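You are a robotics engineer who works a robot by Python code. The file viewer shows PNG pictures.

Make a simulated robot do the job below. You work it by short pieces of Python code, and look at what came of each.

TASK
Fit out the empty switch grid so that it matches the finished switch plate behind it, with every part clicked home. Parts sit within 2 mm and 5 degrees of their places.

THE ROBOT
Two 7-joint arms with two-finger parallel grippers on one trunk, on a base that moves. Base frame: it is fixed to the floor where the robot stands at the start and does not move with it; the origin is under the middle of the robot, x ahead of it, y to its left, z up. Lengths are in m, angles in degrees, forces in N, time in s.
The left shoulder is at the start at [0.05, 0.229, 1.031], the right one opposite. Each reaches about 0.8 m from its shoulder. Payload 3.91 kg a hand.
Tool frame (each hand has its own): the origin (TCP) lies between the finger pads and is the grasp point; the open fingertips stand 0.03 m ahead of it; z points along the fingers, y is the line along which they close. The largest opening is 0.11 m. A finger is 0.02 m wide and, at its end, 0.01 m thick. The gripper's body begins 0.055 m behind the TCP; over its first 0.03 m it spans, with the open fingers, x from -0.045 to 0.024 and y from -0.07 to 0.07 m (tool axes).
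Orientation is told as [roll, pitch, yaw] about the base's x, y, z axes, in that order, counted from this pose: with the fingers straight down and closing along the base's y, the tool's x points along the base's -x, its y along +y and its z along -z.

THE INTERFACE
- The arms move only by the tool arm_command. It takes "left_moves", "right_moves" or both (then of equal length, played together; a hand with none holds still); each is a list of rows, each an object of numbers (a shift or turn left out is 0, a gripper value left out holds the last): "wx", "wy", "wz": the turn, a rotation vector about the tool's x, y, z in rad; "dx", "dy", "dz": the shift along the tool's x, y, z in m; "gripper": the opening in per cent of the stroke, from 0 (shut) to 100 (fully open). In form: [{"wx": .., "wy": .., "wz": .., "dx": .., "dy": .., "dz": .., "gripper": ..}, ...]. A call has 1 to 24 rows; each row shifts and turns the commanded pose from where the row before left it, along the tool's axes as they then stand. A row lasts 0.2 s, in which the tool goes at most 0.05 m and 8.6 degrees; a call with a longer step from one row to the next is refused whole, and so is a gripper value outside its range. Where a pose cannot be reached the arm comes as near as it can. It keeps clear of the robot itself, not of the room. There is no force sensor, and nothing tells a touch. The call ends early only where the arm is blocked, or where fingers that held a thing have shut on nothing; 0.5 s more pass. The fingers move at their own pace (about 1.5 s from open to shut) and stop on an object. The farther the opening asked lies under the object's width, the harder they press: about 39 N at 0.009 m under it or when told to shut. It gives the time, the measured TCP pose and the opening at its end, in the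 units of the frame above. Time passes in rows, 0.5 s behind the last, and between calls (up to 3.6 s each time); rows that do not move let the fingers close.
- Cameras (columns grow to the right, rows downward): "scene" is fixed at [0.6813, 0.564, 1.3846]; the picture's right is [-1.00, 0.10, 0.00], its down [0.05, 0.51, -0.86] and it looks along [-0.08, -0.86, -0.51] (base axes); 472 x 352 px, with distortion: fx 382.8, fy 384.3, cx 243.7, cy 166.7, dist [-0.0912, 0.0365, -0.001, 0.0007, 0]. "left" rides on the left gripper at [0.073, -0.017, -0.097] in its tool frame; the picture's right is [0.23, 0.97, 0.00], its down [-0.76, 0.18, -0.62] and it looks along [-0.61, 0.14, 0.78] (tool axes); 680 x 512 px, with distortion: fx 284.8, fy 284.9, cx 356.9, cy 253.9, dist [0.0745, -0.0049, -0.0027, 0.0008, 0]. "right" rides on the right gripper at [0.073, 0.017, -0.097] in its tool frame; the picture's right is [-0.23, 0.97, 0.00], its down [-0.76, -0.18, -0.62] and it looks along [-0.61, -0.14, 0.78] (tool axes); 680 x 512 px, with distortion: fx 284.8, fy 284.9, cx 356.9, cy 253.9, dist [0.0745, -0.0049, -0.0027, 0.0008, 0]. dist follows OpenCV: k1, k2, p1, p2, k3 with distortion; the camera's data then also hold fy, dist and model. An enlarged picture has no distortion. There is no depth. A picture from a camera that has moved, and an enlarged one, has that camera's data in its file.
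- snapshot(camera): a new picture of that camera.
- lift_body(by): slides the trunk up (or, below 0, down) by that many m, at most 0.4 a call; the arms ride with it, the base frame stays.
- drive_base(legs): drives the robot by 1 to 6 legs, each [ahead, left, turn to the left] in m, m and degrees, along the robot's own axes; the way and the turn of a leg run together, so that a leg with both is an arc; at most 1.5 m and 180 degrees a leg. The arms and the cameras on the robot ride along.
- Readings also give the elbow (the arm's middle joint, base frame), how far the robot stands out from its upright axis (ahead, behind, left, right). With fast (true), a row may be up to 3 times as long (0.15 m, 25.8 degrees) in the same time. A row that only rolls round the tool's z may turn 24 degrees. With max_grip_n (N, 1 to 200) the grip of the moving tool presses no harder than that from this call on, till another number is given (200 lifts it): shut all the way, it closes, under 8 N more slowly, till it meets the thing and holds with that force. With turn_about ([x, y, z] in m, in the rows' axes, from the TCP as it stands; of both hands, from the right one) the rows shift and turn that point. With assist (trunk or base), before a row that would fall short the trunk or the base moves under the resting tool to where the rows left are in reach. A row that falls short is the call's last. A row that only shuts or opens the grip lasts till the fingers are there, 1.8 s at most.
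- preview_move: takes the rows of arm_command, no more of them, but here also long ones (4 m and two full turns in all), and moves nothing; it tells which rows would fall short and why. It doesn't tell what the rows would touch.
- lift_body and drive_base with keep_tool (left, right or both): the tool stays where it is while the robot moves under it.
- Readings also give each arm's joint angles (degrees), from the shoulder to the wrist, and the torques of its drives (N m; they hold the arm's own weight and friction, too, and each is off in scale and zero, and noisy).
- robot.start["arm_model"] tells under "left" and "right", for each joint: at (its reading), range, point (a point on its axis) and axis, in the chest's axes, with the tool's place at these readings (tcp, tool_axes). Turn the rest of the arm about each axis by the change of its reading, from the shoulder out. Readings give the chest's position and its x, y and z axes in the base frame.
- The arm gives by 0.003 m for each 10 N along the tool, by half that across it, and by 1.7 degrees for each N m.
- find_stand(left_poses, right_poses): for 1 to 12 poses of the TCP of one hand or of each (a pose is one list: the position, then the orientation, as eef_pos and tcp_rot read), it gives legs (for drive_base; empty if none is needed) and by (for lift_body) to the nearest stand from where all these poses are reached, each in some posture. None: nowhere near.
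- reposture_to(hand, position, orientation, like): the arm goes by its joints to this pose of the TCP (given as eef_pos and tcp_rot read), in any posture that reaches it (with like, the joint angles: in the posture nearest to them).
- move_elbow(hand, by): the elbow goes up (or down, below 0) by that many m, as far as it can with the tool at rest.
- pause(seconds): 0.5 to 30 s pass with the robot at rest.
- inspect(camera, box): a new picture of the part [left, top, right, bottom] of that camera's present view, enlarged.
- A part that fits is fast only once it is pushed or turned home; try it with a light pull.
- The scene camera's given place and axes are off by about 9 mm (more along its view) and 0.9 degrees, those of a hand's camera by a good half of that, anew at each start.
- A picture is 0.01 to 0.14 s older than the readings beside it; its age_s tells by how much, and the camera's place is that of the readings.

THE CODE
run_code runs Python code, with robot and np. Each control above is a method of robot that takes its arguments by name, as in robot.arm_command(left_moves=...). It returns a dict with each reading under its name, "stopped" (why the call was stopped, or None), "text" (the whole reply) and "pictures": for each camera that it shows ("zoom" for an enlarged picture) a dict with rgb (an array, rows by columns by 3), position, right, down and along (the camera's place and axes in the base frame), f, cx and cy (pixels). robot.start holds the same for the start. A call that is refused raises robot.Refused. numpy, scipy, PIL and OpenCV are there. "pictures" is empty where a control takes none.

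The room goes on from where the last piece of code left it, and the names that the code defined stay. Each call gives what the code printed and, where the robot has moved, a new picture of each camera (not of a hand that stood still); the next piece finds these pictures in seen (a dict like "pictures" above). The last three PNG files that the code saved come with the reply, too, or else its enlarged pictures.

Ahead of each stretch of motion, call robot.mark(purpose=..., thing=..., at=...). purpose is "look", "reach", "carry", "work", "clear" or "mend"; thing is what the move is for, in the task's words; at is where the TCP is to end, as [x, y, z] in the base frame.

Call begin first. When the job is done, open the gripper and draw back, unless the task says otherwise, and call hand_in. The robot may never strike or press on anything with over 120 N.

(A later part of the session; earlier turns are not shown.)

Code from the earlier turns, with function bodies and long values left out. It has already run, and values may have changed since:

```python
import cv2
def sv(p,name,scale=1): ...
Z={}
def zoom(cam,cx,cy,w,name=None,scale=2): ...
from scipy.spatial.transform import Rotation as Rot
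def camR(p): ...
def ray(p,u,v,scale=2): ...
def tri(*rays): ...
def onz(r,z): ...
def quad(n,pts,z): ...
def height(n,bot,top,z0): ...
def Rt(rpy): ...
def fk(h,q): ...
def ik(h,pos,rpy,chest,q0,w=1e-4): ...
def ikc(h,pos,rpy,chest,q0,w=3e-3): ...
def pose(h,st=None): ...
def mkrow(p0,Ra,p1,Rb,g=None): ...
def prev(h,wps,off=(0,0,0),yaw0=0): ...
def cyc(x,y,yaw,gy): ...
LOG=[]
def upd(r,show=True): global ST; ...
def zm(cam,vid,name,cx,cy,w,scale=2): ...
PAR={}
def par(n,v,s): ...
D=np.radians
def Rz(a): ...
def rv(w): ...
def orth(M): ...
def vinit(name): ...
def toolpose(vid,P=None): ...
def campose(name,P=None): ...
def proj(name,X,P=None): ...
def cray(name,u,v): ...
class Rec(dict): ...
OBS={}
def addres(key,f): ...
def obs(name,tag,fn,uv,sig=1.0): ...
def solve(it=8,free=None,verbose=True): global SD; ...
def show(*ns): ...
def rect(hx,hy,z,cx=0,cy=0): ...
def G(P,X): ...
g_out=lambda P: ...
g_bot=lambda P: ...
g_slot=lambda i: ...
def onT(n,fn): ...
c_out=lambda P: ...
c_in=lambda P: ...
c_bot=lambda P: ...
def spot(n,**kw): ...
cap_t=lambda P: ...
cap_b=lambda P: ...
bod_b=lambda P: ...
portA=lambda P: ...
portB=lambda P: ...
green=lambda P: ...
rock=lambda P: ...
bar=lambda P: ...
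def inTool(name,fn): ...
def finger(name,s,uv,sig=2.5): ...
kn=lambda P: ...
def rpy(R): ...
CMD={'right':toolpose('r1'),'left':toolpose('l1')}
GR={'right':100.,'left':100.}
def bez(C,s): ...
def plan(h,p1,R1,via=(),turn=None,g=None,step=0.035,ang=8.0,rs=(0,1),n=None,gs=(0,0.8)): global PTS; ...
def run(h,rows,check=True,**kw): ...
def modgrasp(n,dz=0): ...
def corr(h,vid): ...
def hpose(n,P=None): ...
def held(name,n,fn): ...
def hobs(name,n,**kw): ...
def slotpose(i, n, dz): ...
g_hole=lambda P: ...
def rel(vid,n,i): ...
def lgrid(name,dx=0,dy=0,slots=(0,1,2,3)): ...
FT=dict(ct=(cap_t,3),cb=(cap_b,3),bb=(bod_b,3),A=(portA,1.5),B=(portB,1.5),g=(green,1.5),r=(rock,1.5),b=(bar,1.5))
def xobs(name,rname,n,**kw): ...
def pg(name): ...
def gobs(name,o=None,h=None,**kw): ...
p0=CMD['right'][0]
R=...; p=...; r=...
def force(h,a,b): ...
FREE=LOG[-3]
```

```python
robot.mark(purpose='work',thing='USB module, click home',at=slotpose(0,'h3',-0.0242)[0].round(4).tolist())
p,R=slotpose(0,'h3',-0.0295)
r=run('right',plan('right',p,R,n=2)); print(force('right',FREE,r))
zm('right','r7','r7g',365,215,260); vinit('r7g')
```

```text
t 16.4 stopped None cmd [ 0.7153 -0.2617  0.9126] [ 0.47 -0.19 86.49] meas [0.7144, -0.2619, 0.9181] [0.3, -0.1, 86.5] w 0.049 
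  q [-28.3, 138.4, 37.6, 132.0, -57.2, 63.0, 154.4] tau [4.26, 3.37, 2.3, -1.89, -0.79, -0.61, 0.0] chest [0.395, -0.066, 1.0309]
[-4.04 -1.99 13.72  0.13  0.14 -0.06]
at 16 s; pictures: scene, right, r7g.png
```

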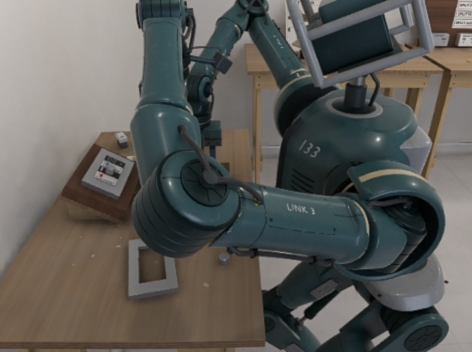

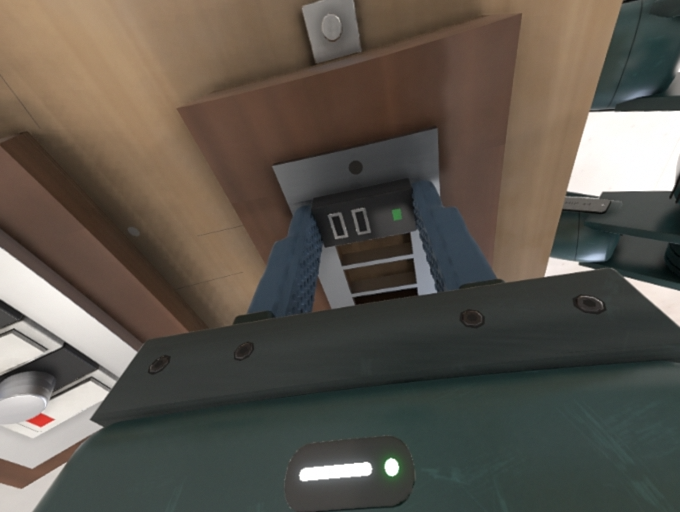

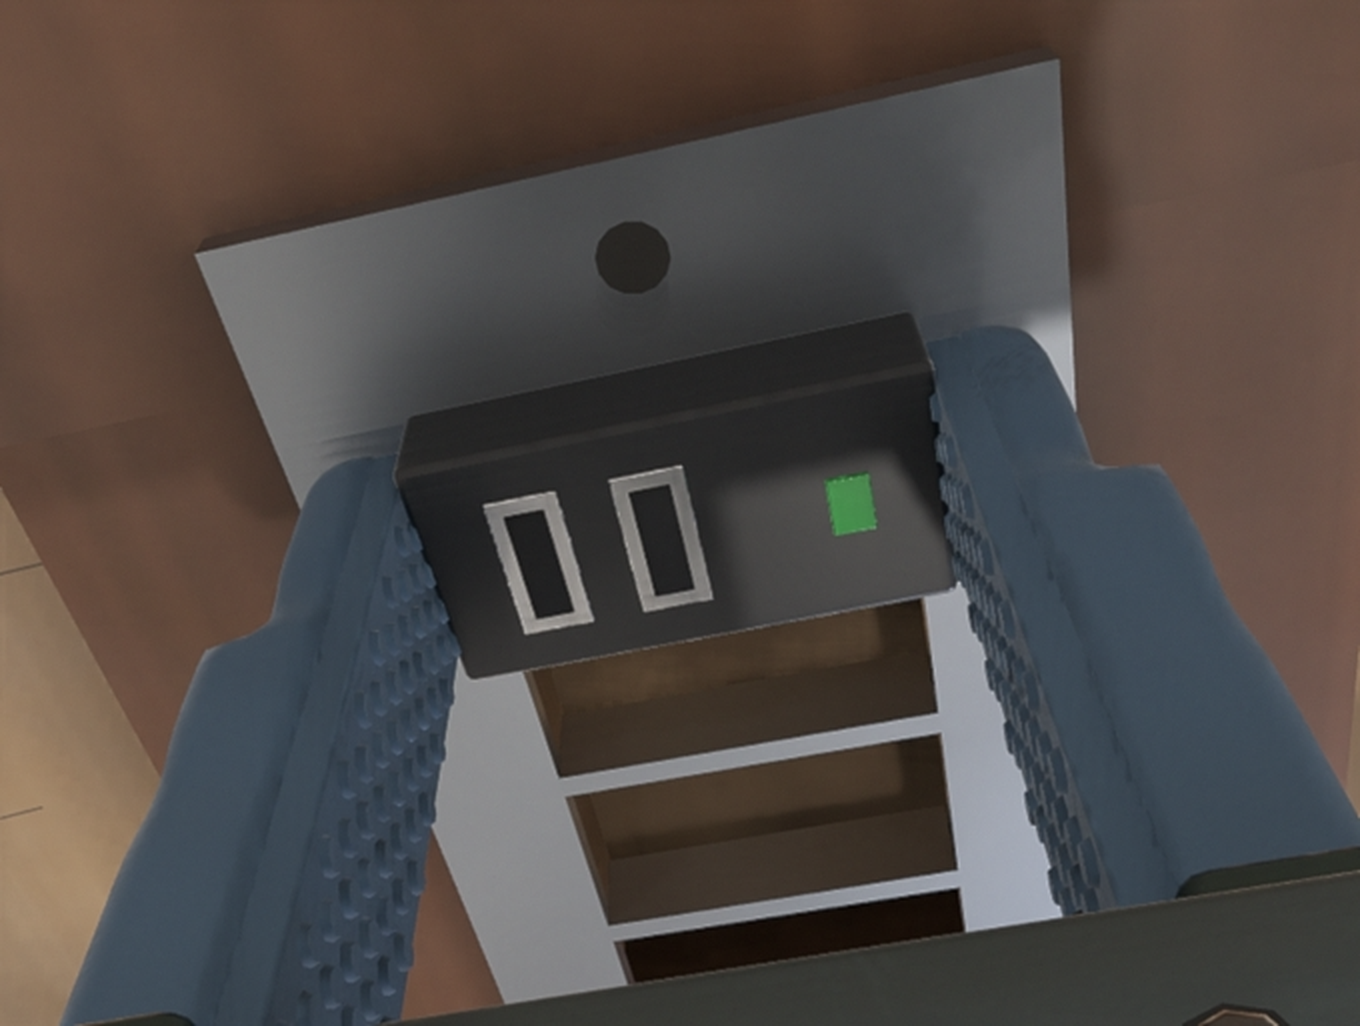

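```python
gobs('r7g',o=[(1059,59),None,None,(195,254)],h=[(632,257),None],s1=[None,(938,713),(559,777),None],s2=[(941,733),(958,870),(609,926),(565,797)],s3=[(960,888),None,None,(614,942)])
solve(3); d,a=rel('r7','h3',0)
if d[2]<-0.0235:
    p,R=slotpose(0,'h3',d[2]+0.0025)
    r=run('right',plan('right',p,R,n=2)); print(force('right',FREE,r))
    zm('right','r8','r8g',365,215,260); vinit('r8g')
    def shift(a,b,uv,s=25):
        u,v=int(uv[0]/2),int(uv[1]/2); A=cv2.cvtColor(Z[a]['rgb'],cv2.COLOR_RGB2GRAY); B=cv2.cvtColor(Z[b]['rgb'],cv2.COLOR_RGB2GRAY)
        q,st,e=cv2.calcOpticalFlowPyrLK(A,B,np.float32([[[u,v]]]),None,winSize=(2*s+1,2*s+1),maxLevel=1); return ((q[0,0]-[u,v])*2).round(1)
    print([shift('r7g','r8g',q) for q in [(632,257),(195,254),(1059,59),(609,926)]])
    import os; os.remove('r8g.png')
```

```text
bad: [(('r2d', 'ct'), 1.4)]
underside in slot frame mm [  0.31   0.1  -23.97] rot [-0.12 -0.2   0.1 ] tool [ 0.7153 -0.2617  0.9182] [ 0.28 -0.08 86.59]
t 17.1 stopped None cmd [ 0.7152 -0.2619  0.9207] [ 0.48 -0.2  86.48] meas [0.7144, -0.2621, 0.9181] [0.2, -0.3, 86.7] w 0.049 
  q [-27.9, 138.0, 37.5, 132.2, -57.2, 63.0, 154.3] tau [9.27, 2.99, 4.11, -3.19, -0.3, 0.48, -0.05] chest [0.3963, -0.0648, 1.0293]
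[ 0.68  2.39 -4.82  0.06  0.08 -0.06]
[array([0.4, 1.3]), array([0. , 0.7]), array([0.3, 1.7]), array([-0.6, -0.9])]
at 17 s; pictures: scene, 073_zoom.png
```

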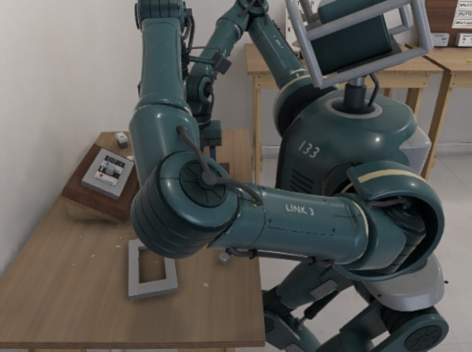

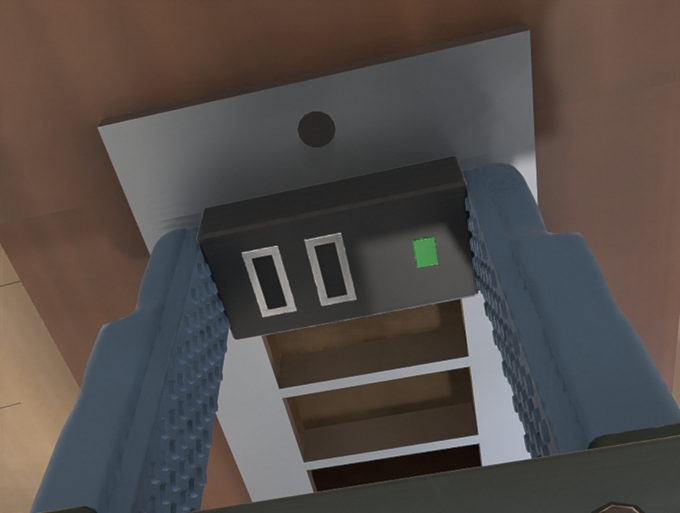

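```python
def leave_to(n,label,prevlabel,turn):
    p0=CMD['right'][0]
    robot.mark(purpose='clear',thing=prevlabel,at=(p0+[0,0,0.025]).round(4).tolist())
    GR['right']=62
    r=run('right',[dict(gripper=62)]+plan('right',p0+[0,0,0.025],CMD['right'][1],n=2))
    p0=CMD['right'][0]; p,R=modgrasp(n,0.025)
    rows=plan('right',p,R,via=[p0+[0,0,0.05]+(p-p0)*0.15,p+[0,0,0.06]-(p-p0)*0.1],turn=turn,ang=8.3)
    robot.mark(purpose='reach',thing=label,at=modgrasp(n,-0.009)[0].round(4).tolist())
    return run('right',rows)
r=leave_to('blue','blue rocker module','USB module',121)
zm('right','r9','r9b',365,195,180); vinit('r9b')
for f in (cap_t,rock,cap_b,bod_b): print(proj('r9b',onT('blue',f)(PAR)).round(0).tolist())
```

```text
t 18.7 stopped None cmd [ 0.7152 -0.2619  0.9457] [ 0.48 -0.2  86.48] meas [0.7154, -0.2636, 0.9472] [0.4, -0.3, 86.5] w 0.0676 
  q [-24.5, 137.3, 39.2, 130.2, -52.7, 67.5, 151.8] tau [7.05, 3.16, 3.74, -2.81, -0.05, -0.02, -0.03] chest [0.396, -0.065, 1.0297]
t 22.4 stopped None cmd [ 0.9659 -0.5321  0.9302] [   0.      0.   -152.63] meas [0.9653, -0.5318, 0.929] [-0.4, 0.2, -152.6] w 0.0676 
  q [-65.4, 138.5, 49.8, 44.1, -60.4, 87.9, -32.3] tau [14.25, 3.38, 3.95, -2.26, 0.03, -0.08, -0.03] chest [0.396, -0.065, 1.0297]
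[[968.0, 262.0], [1008.0, 557.0], [411.0, 676.0], [320.0, 404.0]]
[[909.0, 305.0], [946.0, 545.0], [458.0, 643.0], [387.0, 418.0]]
[[951.0, 208.0], [990.0, 493.0], [421.0, 608.0], [336.0, 344.0]]
[[886.0, 140.0], [920.0, 364.0], [468.0, 460.0], [406.0, 250.0]]
at 22 s; pictures: scene, right, r9b.png
```

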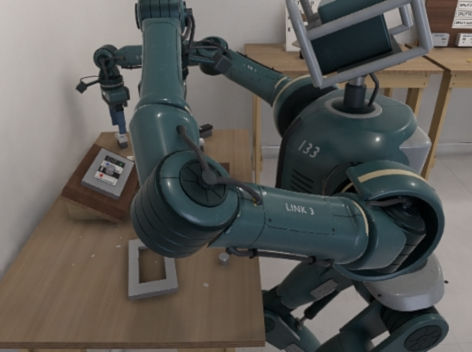

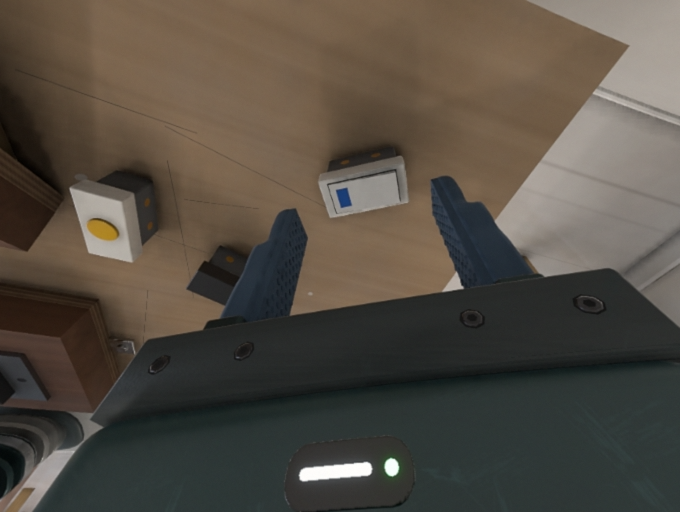

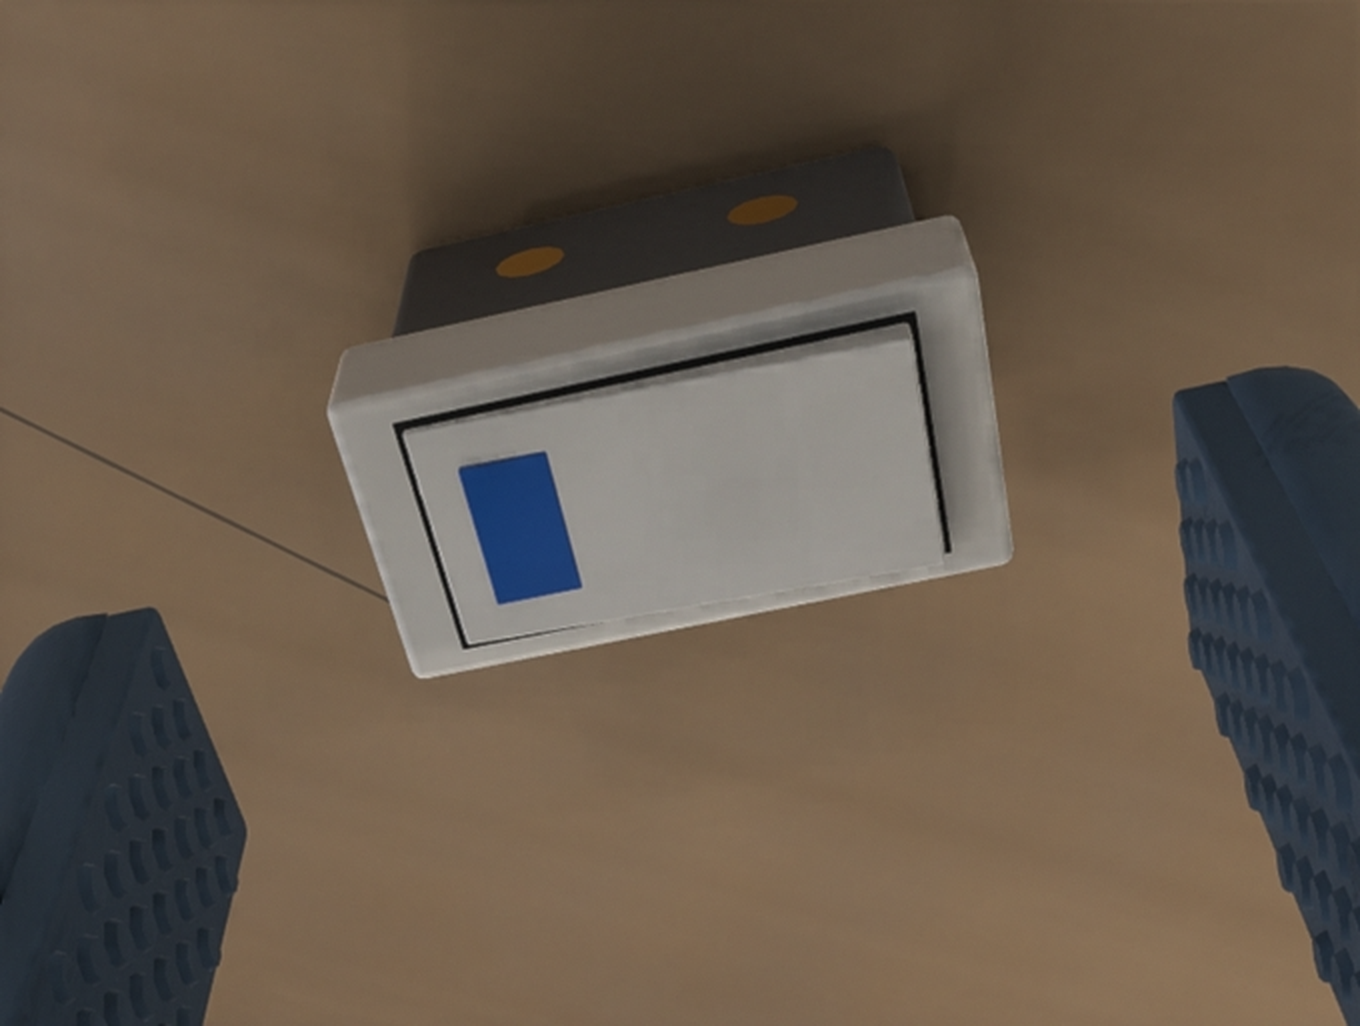

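```python
def tobs(name,n,**kw):
    for k,q in kw.items(): obs(name,(n,k),onT(n,FT[k][0]),q,FT[k][1])
tobs('r9b','blue',ct=[(975,268),(1015,561),(417,681),(326,408)],r=[(916,311),(952,552),(463,649),(392,424)],cb=[(957,213),None,None,(343,350)],bb=[(890,143),None,None,(413,254)])
solve(3); show('blue','T'); corr('right','r9'); print(CMD['right'][0])
p,R=modgrasp('blue',-0.009)
r=run('right',plan('right',p,R,step=0.015)+[dict(gripper=34)])
zm('right','r10','r10b',365,205,180);
```

```text
bad: [(('r2d', 'ct'), 1.4)]
blue [ 965.83 -532.35 2048.5 ] +- [0.38 0.4  2.58]
T [839.72] +- [0.6]
[ 0.9663 -0.5321  0.9282]
t 24.2 stopped None cmd [ 0.9658 -0.5323  0.8963] [   0.      0.   -152.63] meas [0.9652, -0.5331, 0.8982] [0.0, 0.0, -152.6] w 0.0488 
  q [-67.2, 137.3, 48.6, 47.1, -60.5, 83.7, -31.1] tau [13.94, 2.86, 3.79, -2.56, -0.05, 0.04, -0.01] chest [0.3959, -0.0649, 1.0297]
at 24 s; pictures: scene, right, r10b.png
```

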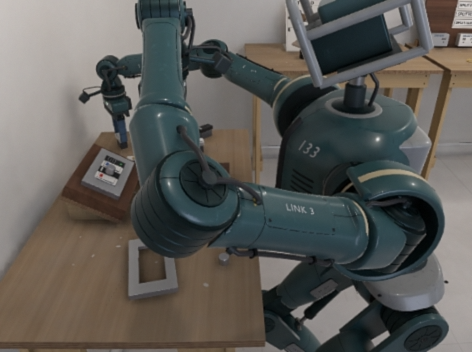

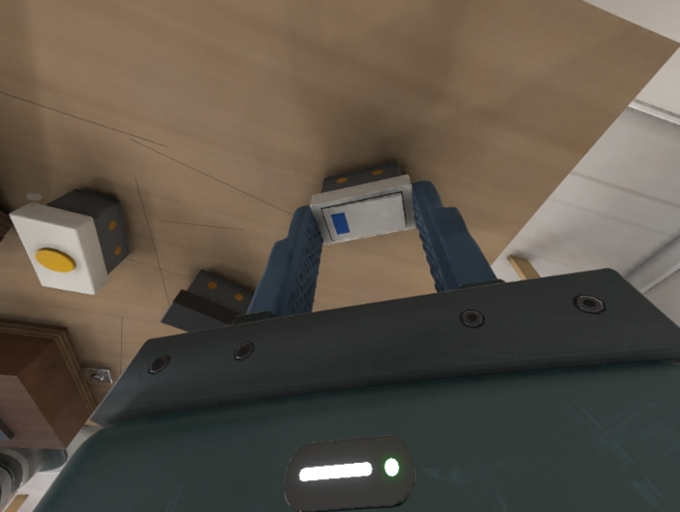

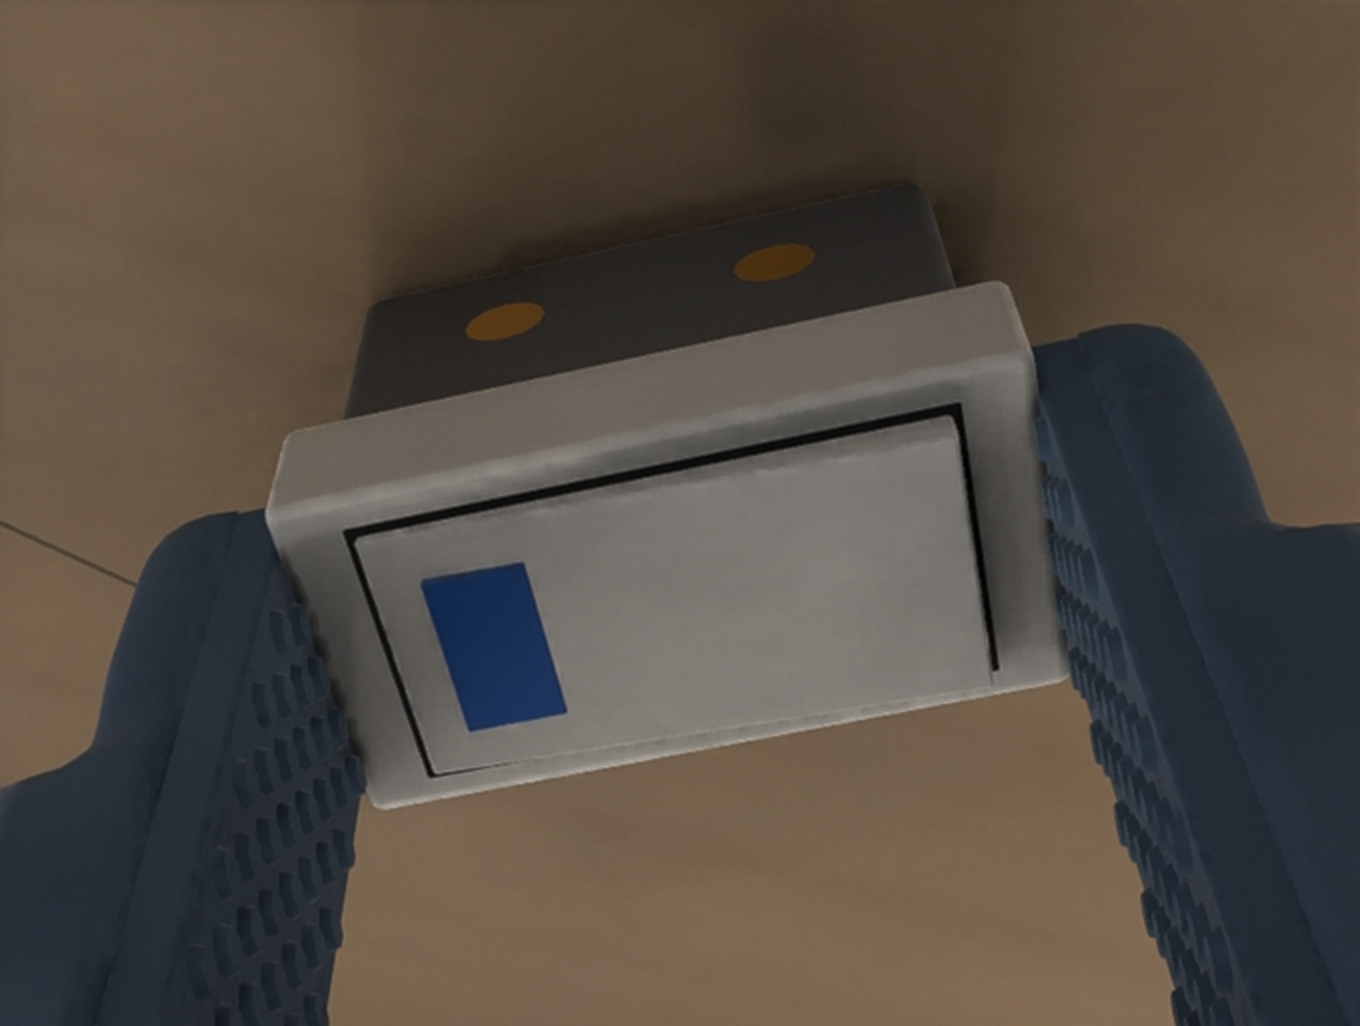

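```python
hobs('r10b','h10',ct=[(1033,352),(1072,680),(377,812),(264,515)],r=[(961,403),(1000,670),(429,779),(343,531)],cb=[(1003,278),None,None,(286,435)],bb=[(920,180),None,None,(370,304)])
par('fo',[.0105,.011],.003); dots=lambda P:np.array([[-P['fo'][0],-P['md'][5]-.0001,P['fo'][1]],[P['fo'][0],-P['md'][5]-.0001,P['fo'][1]]]); FT['d']=(dots,1.0)
tobs('r2u','usb',d=[(739,182),(511,236)]);tobs('p1','usb',d=[(659,484),(753,497)]);tobs('r1u','usb',d=[(868,620),(865,368)]);tobs('r9b','blue',d=[(762,210),(530,261)])
xobs('r3u','r3u','h3',d=[(778,284),(507,342)]);xobs('r10b','r10b','h10',d=[(774,262),(504,321)])
def stands(name,n):
    f=held(name,n,bod_b); addres((name,'stands'),lambda P:(f(P)[:,2]-P['T'][0])/0.0003)
stands('r3u','h3');stands('r10b','h10')
solve(3); show('h10','h3','fo')
def carry(n,i,turn,label,lift=0.15):
    p,R=slotpose(i,n,0.016); p0=CMD['right'][0]
    rows=plan('right',p,R,via=[p0+[0,0,lift],p+[0,0,0.06]],turn=turn,rs=(0.05,0.93),ang=8.3,step=0.03); print(PTS)
    robot.mark(purpose='carry',thing=label+' to the switch grid',at=slotpose(i,n,-0.024)[0].round(4).tolist())
    return run('right',rows)
r=carry('h10',1,-121,'blue rocker module')
zm('right','r11','r11g',365,190,260); vinit('r11g')
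```

```text
bad: [(('r2d', 'ct'), 1.4), (('l4g', ('h3', 'A')), 1.3), (('p1', ('usb', 'd')), 1.4)]
h10 [ 0.85 -0.05 57.68  3.49  2.05  0.39] +- [0.24 0.1  0.56 2.85 3.52 2.42]
h3 [-0.27 -0.17 56.4   8.26 -0.79  6.76] +- [0.22 0.09 0.53 2.32 2.6  1.83]
fo [10.02  9.88] +- [0.03 0.13]
[[   0.965    -0.5314    0.9109 -152.6297]
 [   0.9595   -0.5248    0.9344 -158.8265]
 [   0.95     -0.5135    0.9535 -166.9124]
 [   0.9369   -0.4979    0.9693 -174.9984]
 [   0.9209   -0.4788    0.9822  176.916 ]
 [   0.9032   -0.4577    0.9918  169.1173]
 [   0.8849   -0.4359    0.9987  161.7507]
 [   0.8663   -0.4138    1.0033  154.6569]
 [   0.8476   -0.3915    1.0061  147.7037]
 [   0.8289   -0.3691    1.0072  140.7724]
 [   0.8101   -0.3468    1.0068  133.7412]
 [   0.7913   -0.3244    1.0048  126.4645]
 [   0.7727   -0.3022    1.0011  118.7395]
 [   0.7552   -0.2813    0.9958  110.655 ]
 [   0.7402   -0.2635    0.989   102.569 ]
 [   0.7284   -0.2494    0.9809   94.483 ]
 [   0.7205   -0.2399    0.9718   86.397 ]
 [   0.7168   -0.2355    0.9594   86.1024]]
t 28.3 stopped None cmd [ 0.7168 -0.2355  0.9594] [ 0.2  -0.12 86.1 ] meas [0.7184, -0.238, 0.9592] [0.2, 0.4, 86.2] w 0.0488 
  q [-25.4, 142.2, 43.6, 128.0, -49.0, 67.7, 154.3] tau [7.66, 2.55, 4.22, -3.44, 0.09, 0.04, -0.03] chest [0.3964, -0.0669, 1.0293]
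at 28 s; pictures: scene, right, r11g.png
```

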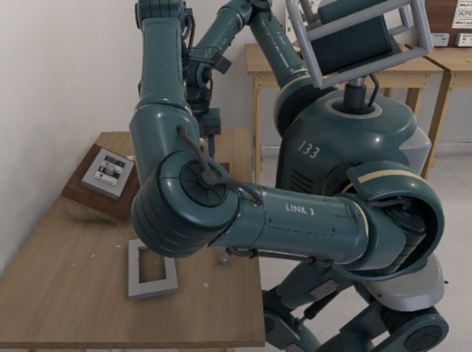

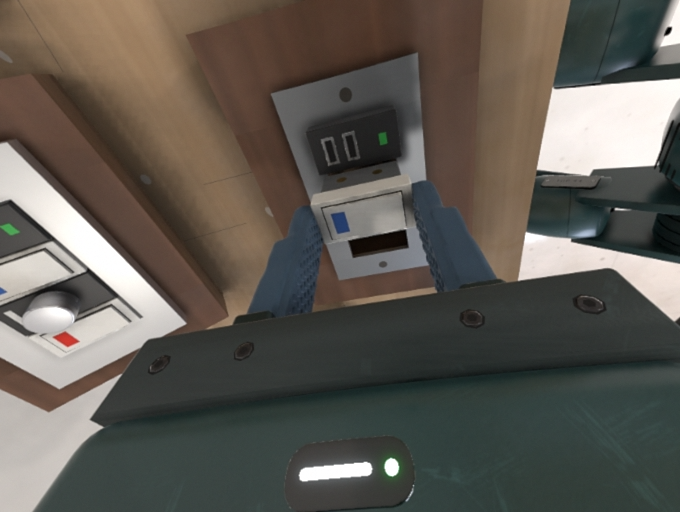

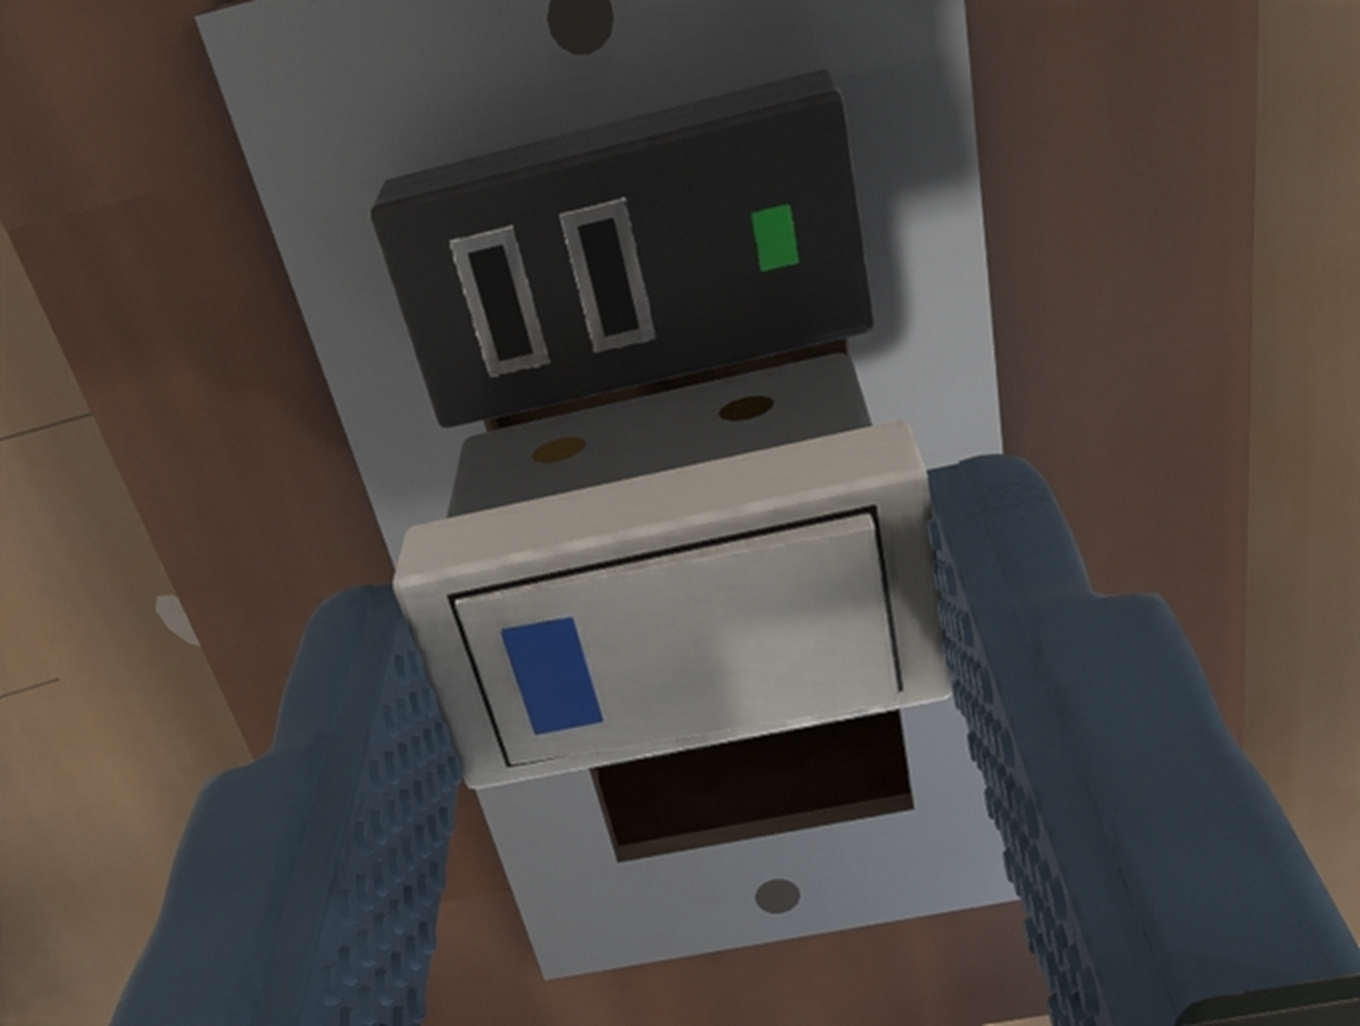

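```python
def seated(i,fn):
    n='seat%d'%i
    if n not in PAR: par(n,[0,0,-.024,0,0,0],[.0005,.0005,.002,D(.3),D(.3),D(.5)])
    return lambda P:G(P,fn(P)@rv(P[n][3:]).T+P[n][:3]+[0,(i-1.5)*P['gd'][4],0])
def sobs(name,i,**kw):
    for k,q in kw.items(): obs(name,('seat',i,k),seated(i,FT[k][0]),q,FT[k][1])
gobs('r11g',o=[None,None,(546,980),(195,17)],h=[None,(777,896)],s3=[None,(914,808),(618,862),None]); spot('sg',r11g=(60,679))
sobs('r11g',0,A=[(513,226),(550,365),(490,377),(450,240)],B=[(626,199),(654,340),(594,353),(559,213)],g=[(791,204),(799,264),(761,271),(751,212)],ct=[(841,88),(875,329),(441,429),(369,208)],cb=[(829,68),None,None,(385,181)])
hobs('r11g','h10',r=[(877,505),(904,691),(507,767),(447,594)]); xobs('r11g','r11g','h10',d=[(746,408),(558,449)])
solve(3); show('seat0'); rel('r11','h10',1)
corr('right','r11'); p,R=slotpose(1,'h10',0.0015); p0=CMD['right'][0]
r=run('right',plan('right',p,R,via=[[p[0],p[1],p0[2]-.003]],n=3)); FREE=LOG[-1]
zm('right','r12','r12g',365,190,260); vinit('r12g'); zm('left','l12','l12g',110,60,220);
```

```text
bad: [(('r2d', 'ct'), 1.4), (('l4g', ('h3', 'A')), 1.3), (('p1', ('usb', 'd')), 1.4), (('r11g', ('h10', 'r')), 1.6), (('r11g', ('h10', 'd')), 2.1)]
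seat0 [  0.15  -0.12 -23.16   2.24  -0.43   2.46] +- [0.19 0.22 0.49 4.7  4.64 2.85]
underside in slot frame mm [ 0.35 -2.59 16.24] rot [-0.45 -0.09  0.04] tool [ 0.717  -0.2377  0.9597] [ 0.21  0.32 86.17]
t 29.2 stopped None cmd [ 0.7169 -0.2355  0.945 ] [ 0.29 -0.13 86.13] meas [0.7172, -0.2344, 0.9437] [0.2, -0.2, 86.1] w 0.0488 
  q [-29.8, 140.6, 45.9, 129.2, -53.1, 67.1, 157.6] tau [7.81, 3.15, 4.02, -2.95, -0.02, -0.05, 0.03] chest [0.3959, -0.0652, 1.03]
at 29 s; pictures: scene, right, r12g.png, l12g.png
```

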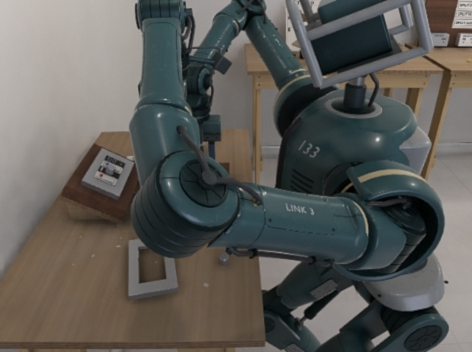

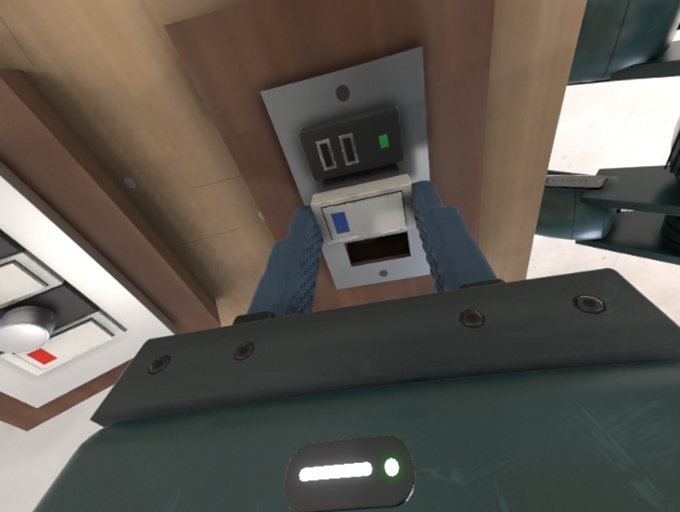

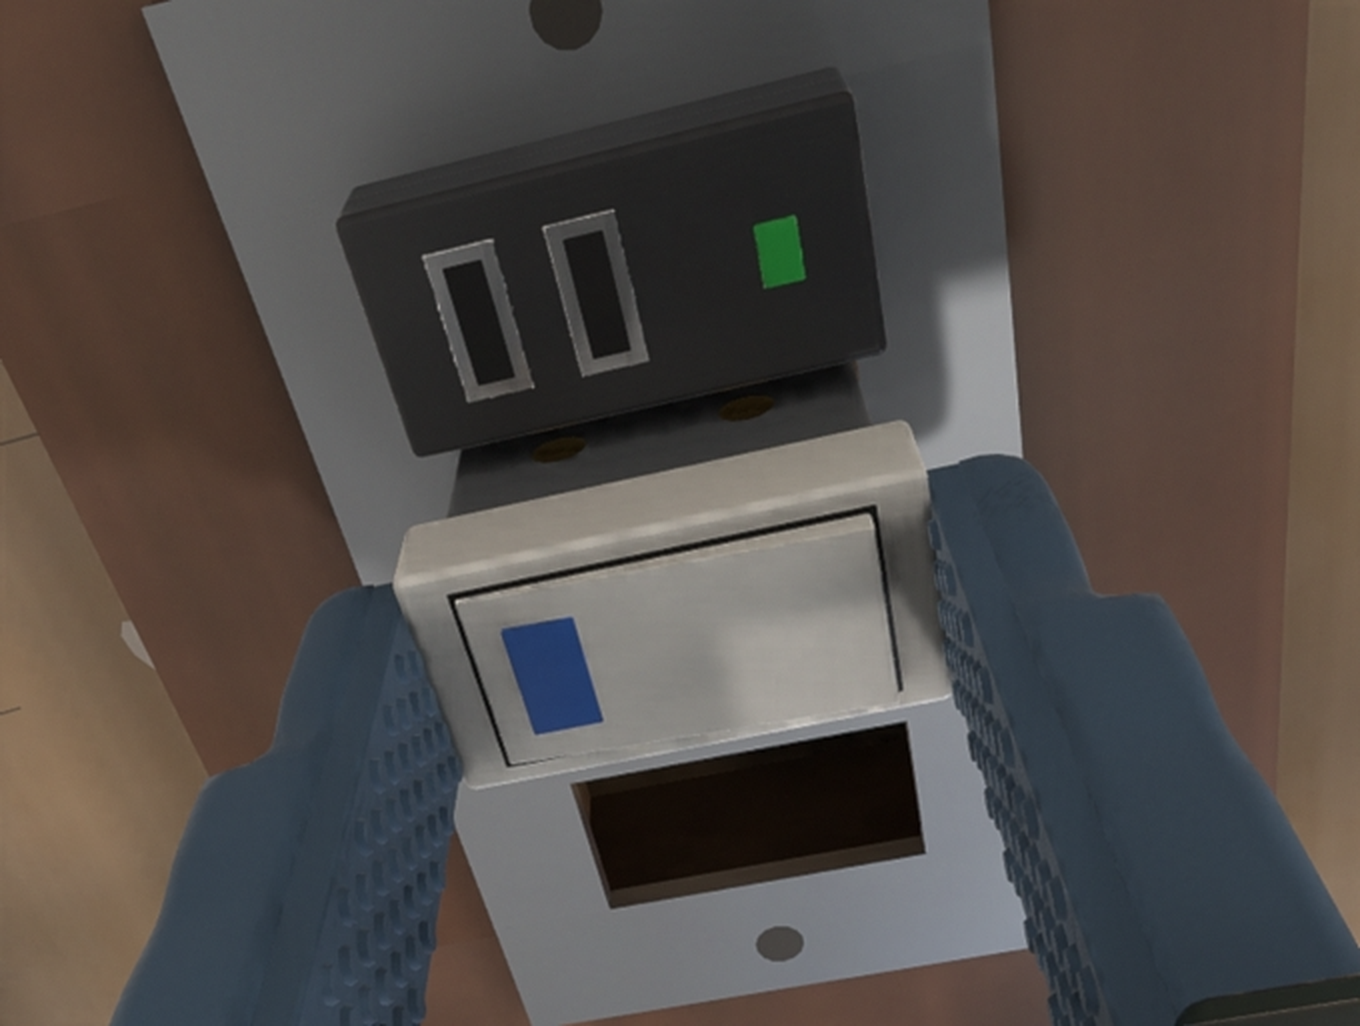

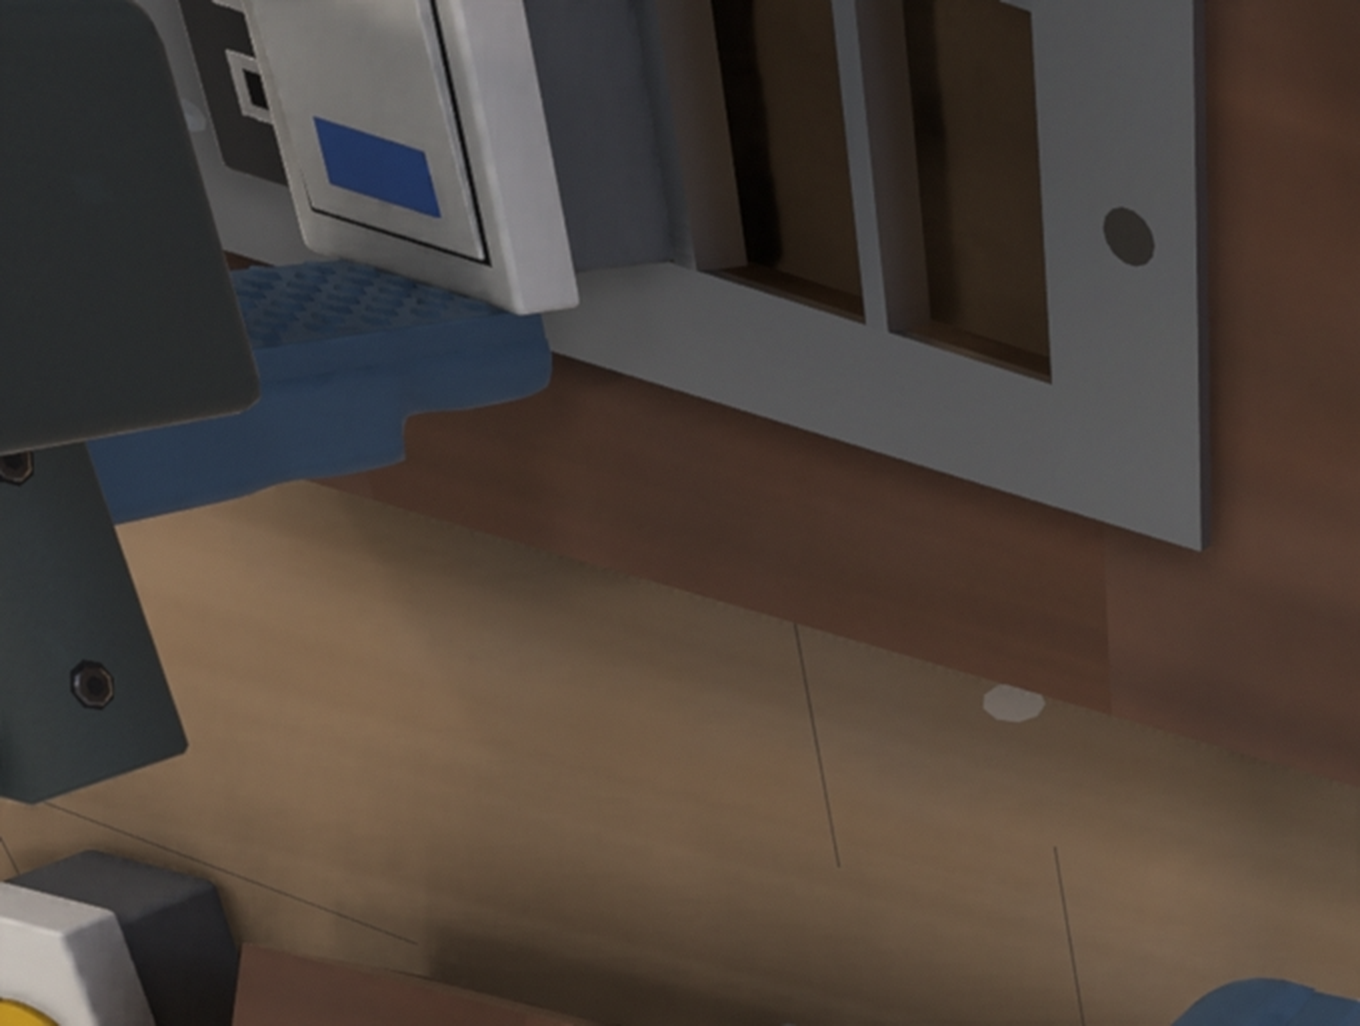

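```python
def rehold(new,old): par(new,PAR[old],[.0004,.0002,.0003,D(.3),D(.5),D(.2)])
del OBS[('r11g',('h10','r'))],OBS[('r11g',('h10','d'))]; solve(2,verbose=False); rehold('h12','h10')
gobs('r12g',o=[None,None,None,(143,9)],h=[None,(779,943)],s3=[(907,722),(926,853),(611,909),(572,784)])
sobs('r12g',0,A=[(493,239),(534,388),(468,402),(423,255)],B=[(613,209),(649,361),(583,377),(542,225)],g=[(797,214),(806,280),(764,289),(753,223)],ct=[(853,91),(888,351),(417,459),(335,219)],cb=[(838,65),None,None,(354,188)])
xobs('r12g','r12g','h12',r=[(877,505),(904,691),(507,767),(447,594)],d=[(746,408),(558,449)])
lgrid('l12g',slots=(2,3)); spot('se',l12g=(839,867)); spot('sg',l12g=(1055,847))
xobs('l12g','r12g','h12',r=[None,None,(491,266),(311,209)],cb=[None,None,(580,306),None],ct=[None,None,(519,315),(305,246)])
solve(3); show('h10','h12','seat0'); rel('r12','h12',1)
```

```text
bad: [(('r2d', 'ct'), 1.4), (('l4g', ('h3', 'A')), 1.3), (('p1', ('usb', 'd')), 1.4)]
h10 [ 0.93 -0.03 57.13  3.46  2.32  0.34] +- [0.2  0.09 0.36 2.84 3.45 2.41]
h12 [ 1.   -0.11 57.97  5.51  4.23  0.77] +- [0.19 0.1  0.26 3.03 4.14 2.43]
seat0 [  0.19  -0.06 -23.38   3.7   -0.04   3.68] +- [0.16 0.19 0.36 4.46 4.38 2.15]
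underside in slot frame mm [0.29 0.73 0.35] rot [-0.05 -0.11  0.08] tool [ 0.7172 -0.2348  0.9446] [ 0.2  -0.19 86.2 ]
at 29 s; pictures: none, as the robot has not moved
```

```python
def insert(vid,n,i,label):
    corr('right',vid); p,R=slotpose(i,n,-0.006); p0,Ra=CMD['right']
    pm=np.array([p[0],p[1],p0[2]]); pk=(pm*0.7+p*0.3)
    r=run('right',[mkrow(p0,Ra,pm,R),mkrow(pm,R,pk,R),mkrow(pk,R,p,R)]); f=force('right',FREE,r); print(f)
    if r['right_eef_pos'][2]-p[2]>0.003 or f[2]>7: print('not entered'); return False
    robot.mark(purpose='work',thing=label+', click home',at=slotpose(i,n,-0.024)[0].round(4).tolist())
    p,R=slotpose(i,n,-0.030)
    r=run('right',plan('right',p,R,step=0.005)); print(force('right',FREE,r)); return True
insert('r12','h12',1,'blue rocker module')
zm('right','r13','r13g',365,190,300); vinit('r13g')
```

```text
t 30.1 stopped None cmd [ 0.717  -0.2355  0.9382] [ 0.32 -0.24 86.12] meas [0.7168, -0.2355, 0.9397] [0.1, -0.1, 86.1] w 0.0488 
  q [-30.3, 140.9, 45.3, 129.6, -53.9, 66.2, 158.1] tau [7.49, 3.17, 4.26, -3.35, 0.08, -0.32, -0.05] chest [0.3959, -0.0653, 1.03]
[-0.68 -1.4   0.15 -0.03 -0.1  -0.04]
t 31.5 stopped None cmd [ 0.717  -0.2355  0.9142] [ 0.32 -0.24 86.12] meas [0.7176, -0.2351, 0.9201] [0.1, 0.0, 86.1] w 0.0488 
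  q [-32.0, 142.0, 43.4, 130.7, -56.5, 62.9, 159.2] tau [3.69, 4.1, 2.18, 0.07, 0.69, -1.15, -0.07] chest [0.3948, -0.0668, 1.0317]
[ 1.62 -6.47 15.84 -0.09  0.   -0.06]
at 32 s; pictures: scene, right, r13g.png
```

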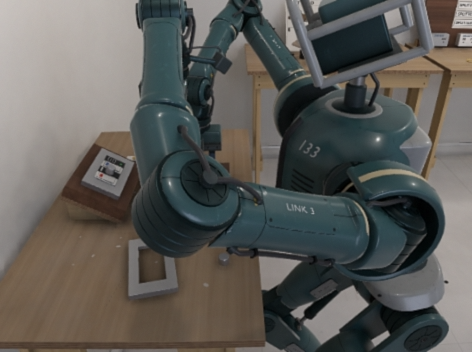

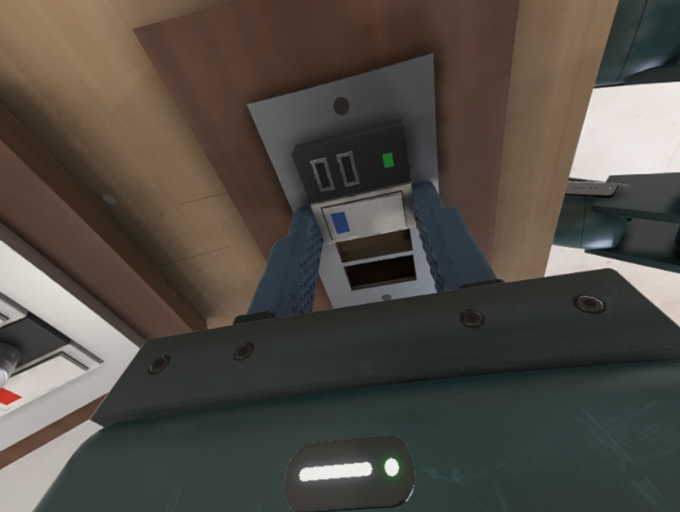

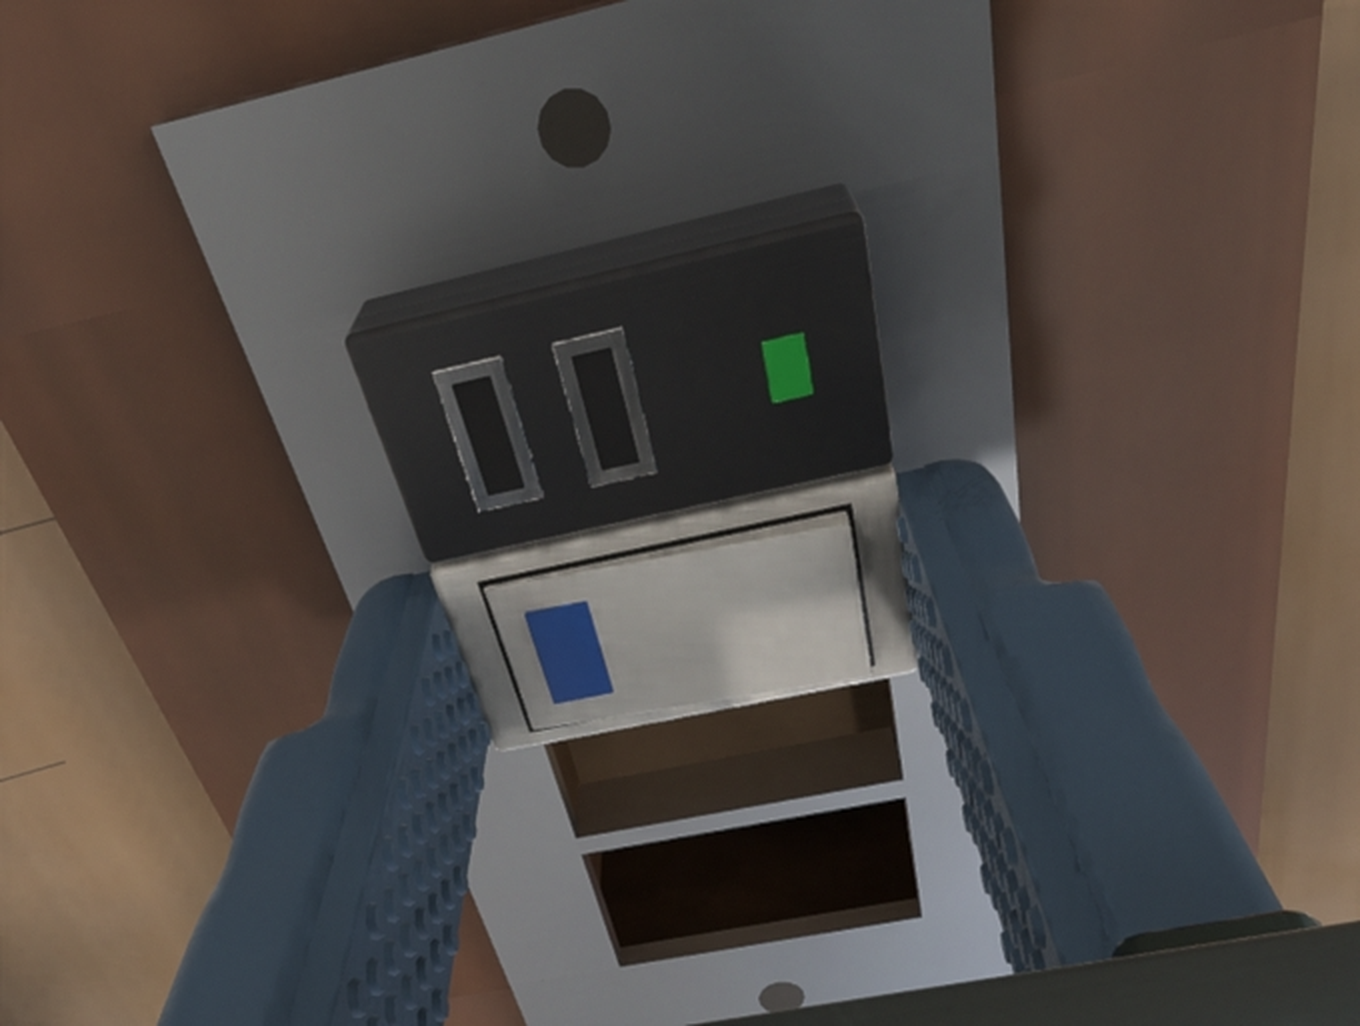

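```python
gobs('r13g',o=[None,None,None,(151,128)],h=[(574,128),(781,997)],s2=[None,(903,780),(576,837),None],s3=[(905,798),(922,916),(620,966),(582,855)]); spot('sg',r13g=(66,762))
sobs('r13g',0,A=[(501,356),(543,498),(478,512),(432,372)],B=[(622,326),(657,473),(591,487),(552,343)],g=[(804,332),(814,395),(772,404),(761,341)])
solve(2); d,a=rel('r13','h12',1); show('seat0')
def quiet(cam,cx,cy,w): return zoom(cam,cx,cy,w)
def pull(n,i,ref,box,pts):
    p,R=slotpose(i,n,-0.024+0.0025)
    r=run('right',plan('right',p,R,n=2)); f=force('right',FREE,r); print(f)
    Z['tmp']=quiet('right',*box); s=np.array([shift(ref,'tmp',q) for q in pts]); print(s.tolist())
    return np.abs(s).max()<4 and f[2]<-2
if d[2]<-0.0233 and pull('h12',1,'r13g',(365,190,300),[(574,128),(151,128),(620,966)]):
    r=leave_to('dim','dimmer module','blue rocker module',42)
    zm('right','r14','r14d',365,195,180); vinit('r14d')
    for f in (cap_t,bar,dots): print(proj('r14d',onT('dim',f)(PAR)).round(0).tolist())
```

```text
bad: [(('r2d', 'ct'), 1.4), (('l4g', ('h3', 'A')), 1.3), (('p1', ('usb', 'd')), 1.4)]
underside in slot frame mm [  0.3   -0.05 -23.55] rot [-0.21 -0.19  0.02] tool [ 0.7171 -0.2353  0.9207] [ 0.13 -0.03 86.14]
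seat0 [  0.2   -0.03 -23.39   4.54  -0.79   3.47] +- [0.16 0.18 0.3  4.36 4.25 1.94]
t 32.2 stopped None cmd [ 0.7169 -0.2355  0.9227] [ 0.31 -0.24 86.12] meas [0.7176, -0.2352, 0.9202] [0.1, -0.1, 86.2] w 0.0488 
  q [-31.7, 141.9, 43.3, 130.8, -56.2, 63.0, 159.1] tau [10.0, 1.62, 5.74, -2.99, 0.95, -0.11, -0.05] chest [0.3965, -0.0663, 1.0292]
[ 4.46 -1.19 -9.67 -0.24 -0.09 -0.01]
[[0.5, 0.3], [0.5, 0.3], [-0.5, -0.1]]
t 33.7 stopped None cmd [ 0.7169 -0.2355  0.9477] [ 0.31 -0.24 86.12] meas [0.7159, -0.2348, 0.9473] [0.2, -0.6, 85.7] w 0.0678 
  q [-29.4, 140.3, 46.0, 129.0, -52.5, 67.5, 157.6] tau [7.39, 3.03, 3.93, -3.13, -0.02, -0.05, 0.01] chest [0.396, -0.066, 1.0294]
t 36.9 stopped None cmd [ 0.7066 -0.5699  0.9309] [  0.     0.   128.44] meas [0.7058, -0.5688, 0.9289] [-0.1, -0.2, 128.4] w 0.0678 
  q [-35.3, 81.0, 58.4, 108.5, -89.8, 114.0, 63.1] tau [4.08, 10.62, 5.55, 0.36, -0.08, -0.06, 0.01] chest [0.3958, -0.0659, 1.0315]
[[967.0, 238.0], [1007.0, 534.0], [412.0, 656.0], [320.0, 383.0]]
[[435.0, 412.0], [490.0, 595.0], [454.0, 602.0], [397.0, 420.0]]
[[755.0, 183.0], [523.0, 237.0]]
at 37 s; pictures: scene, right, r14d.png
```

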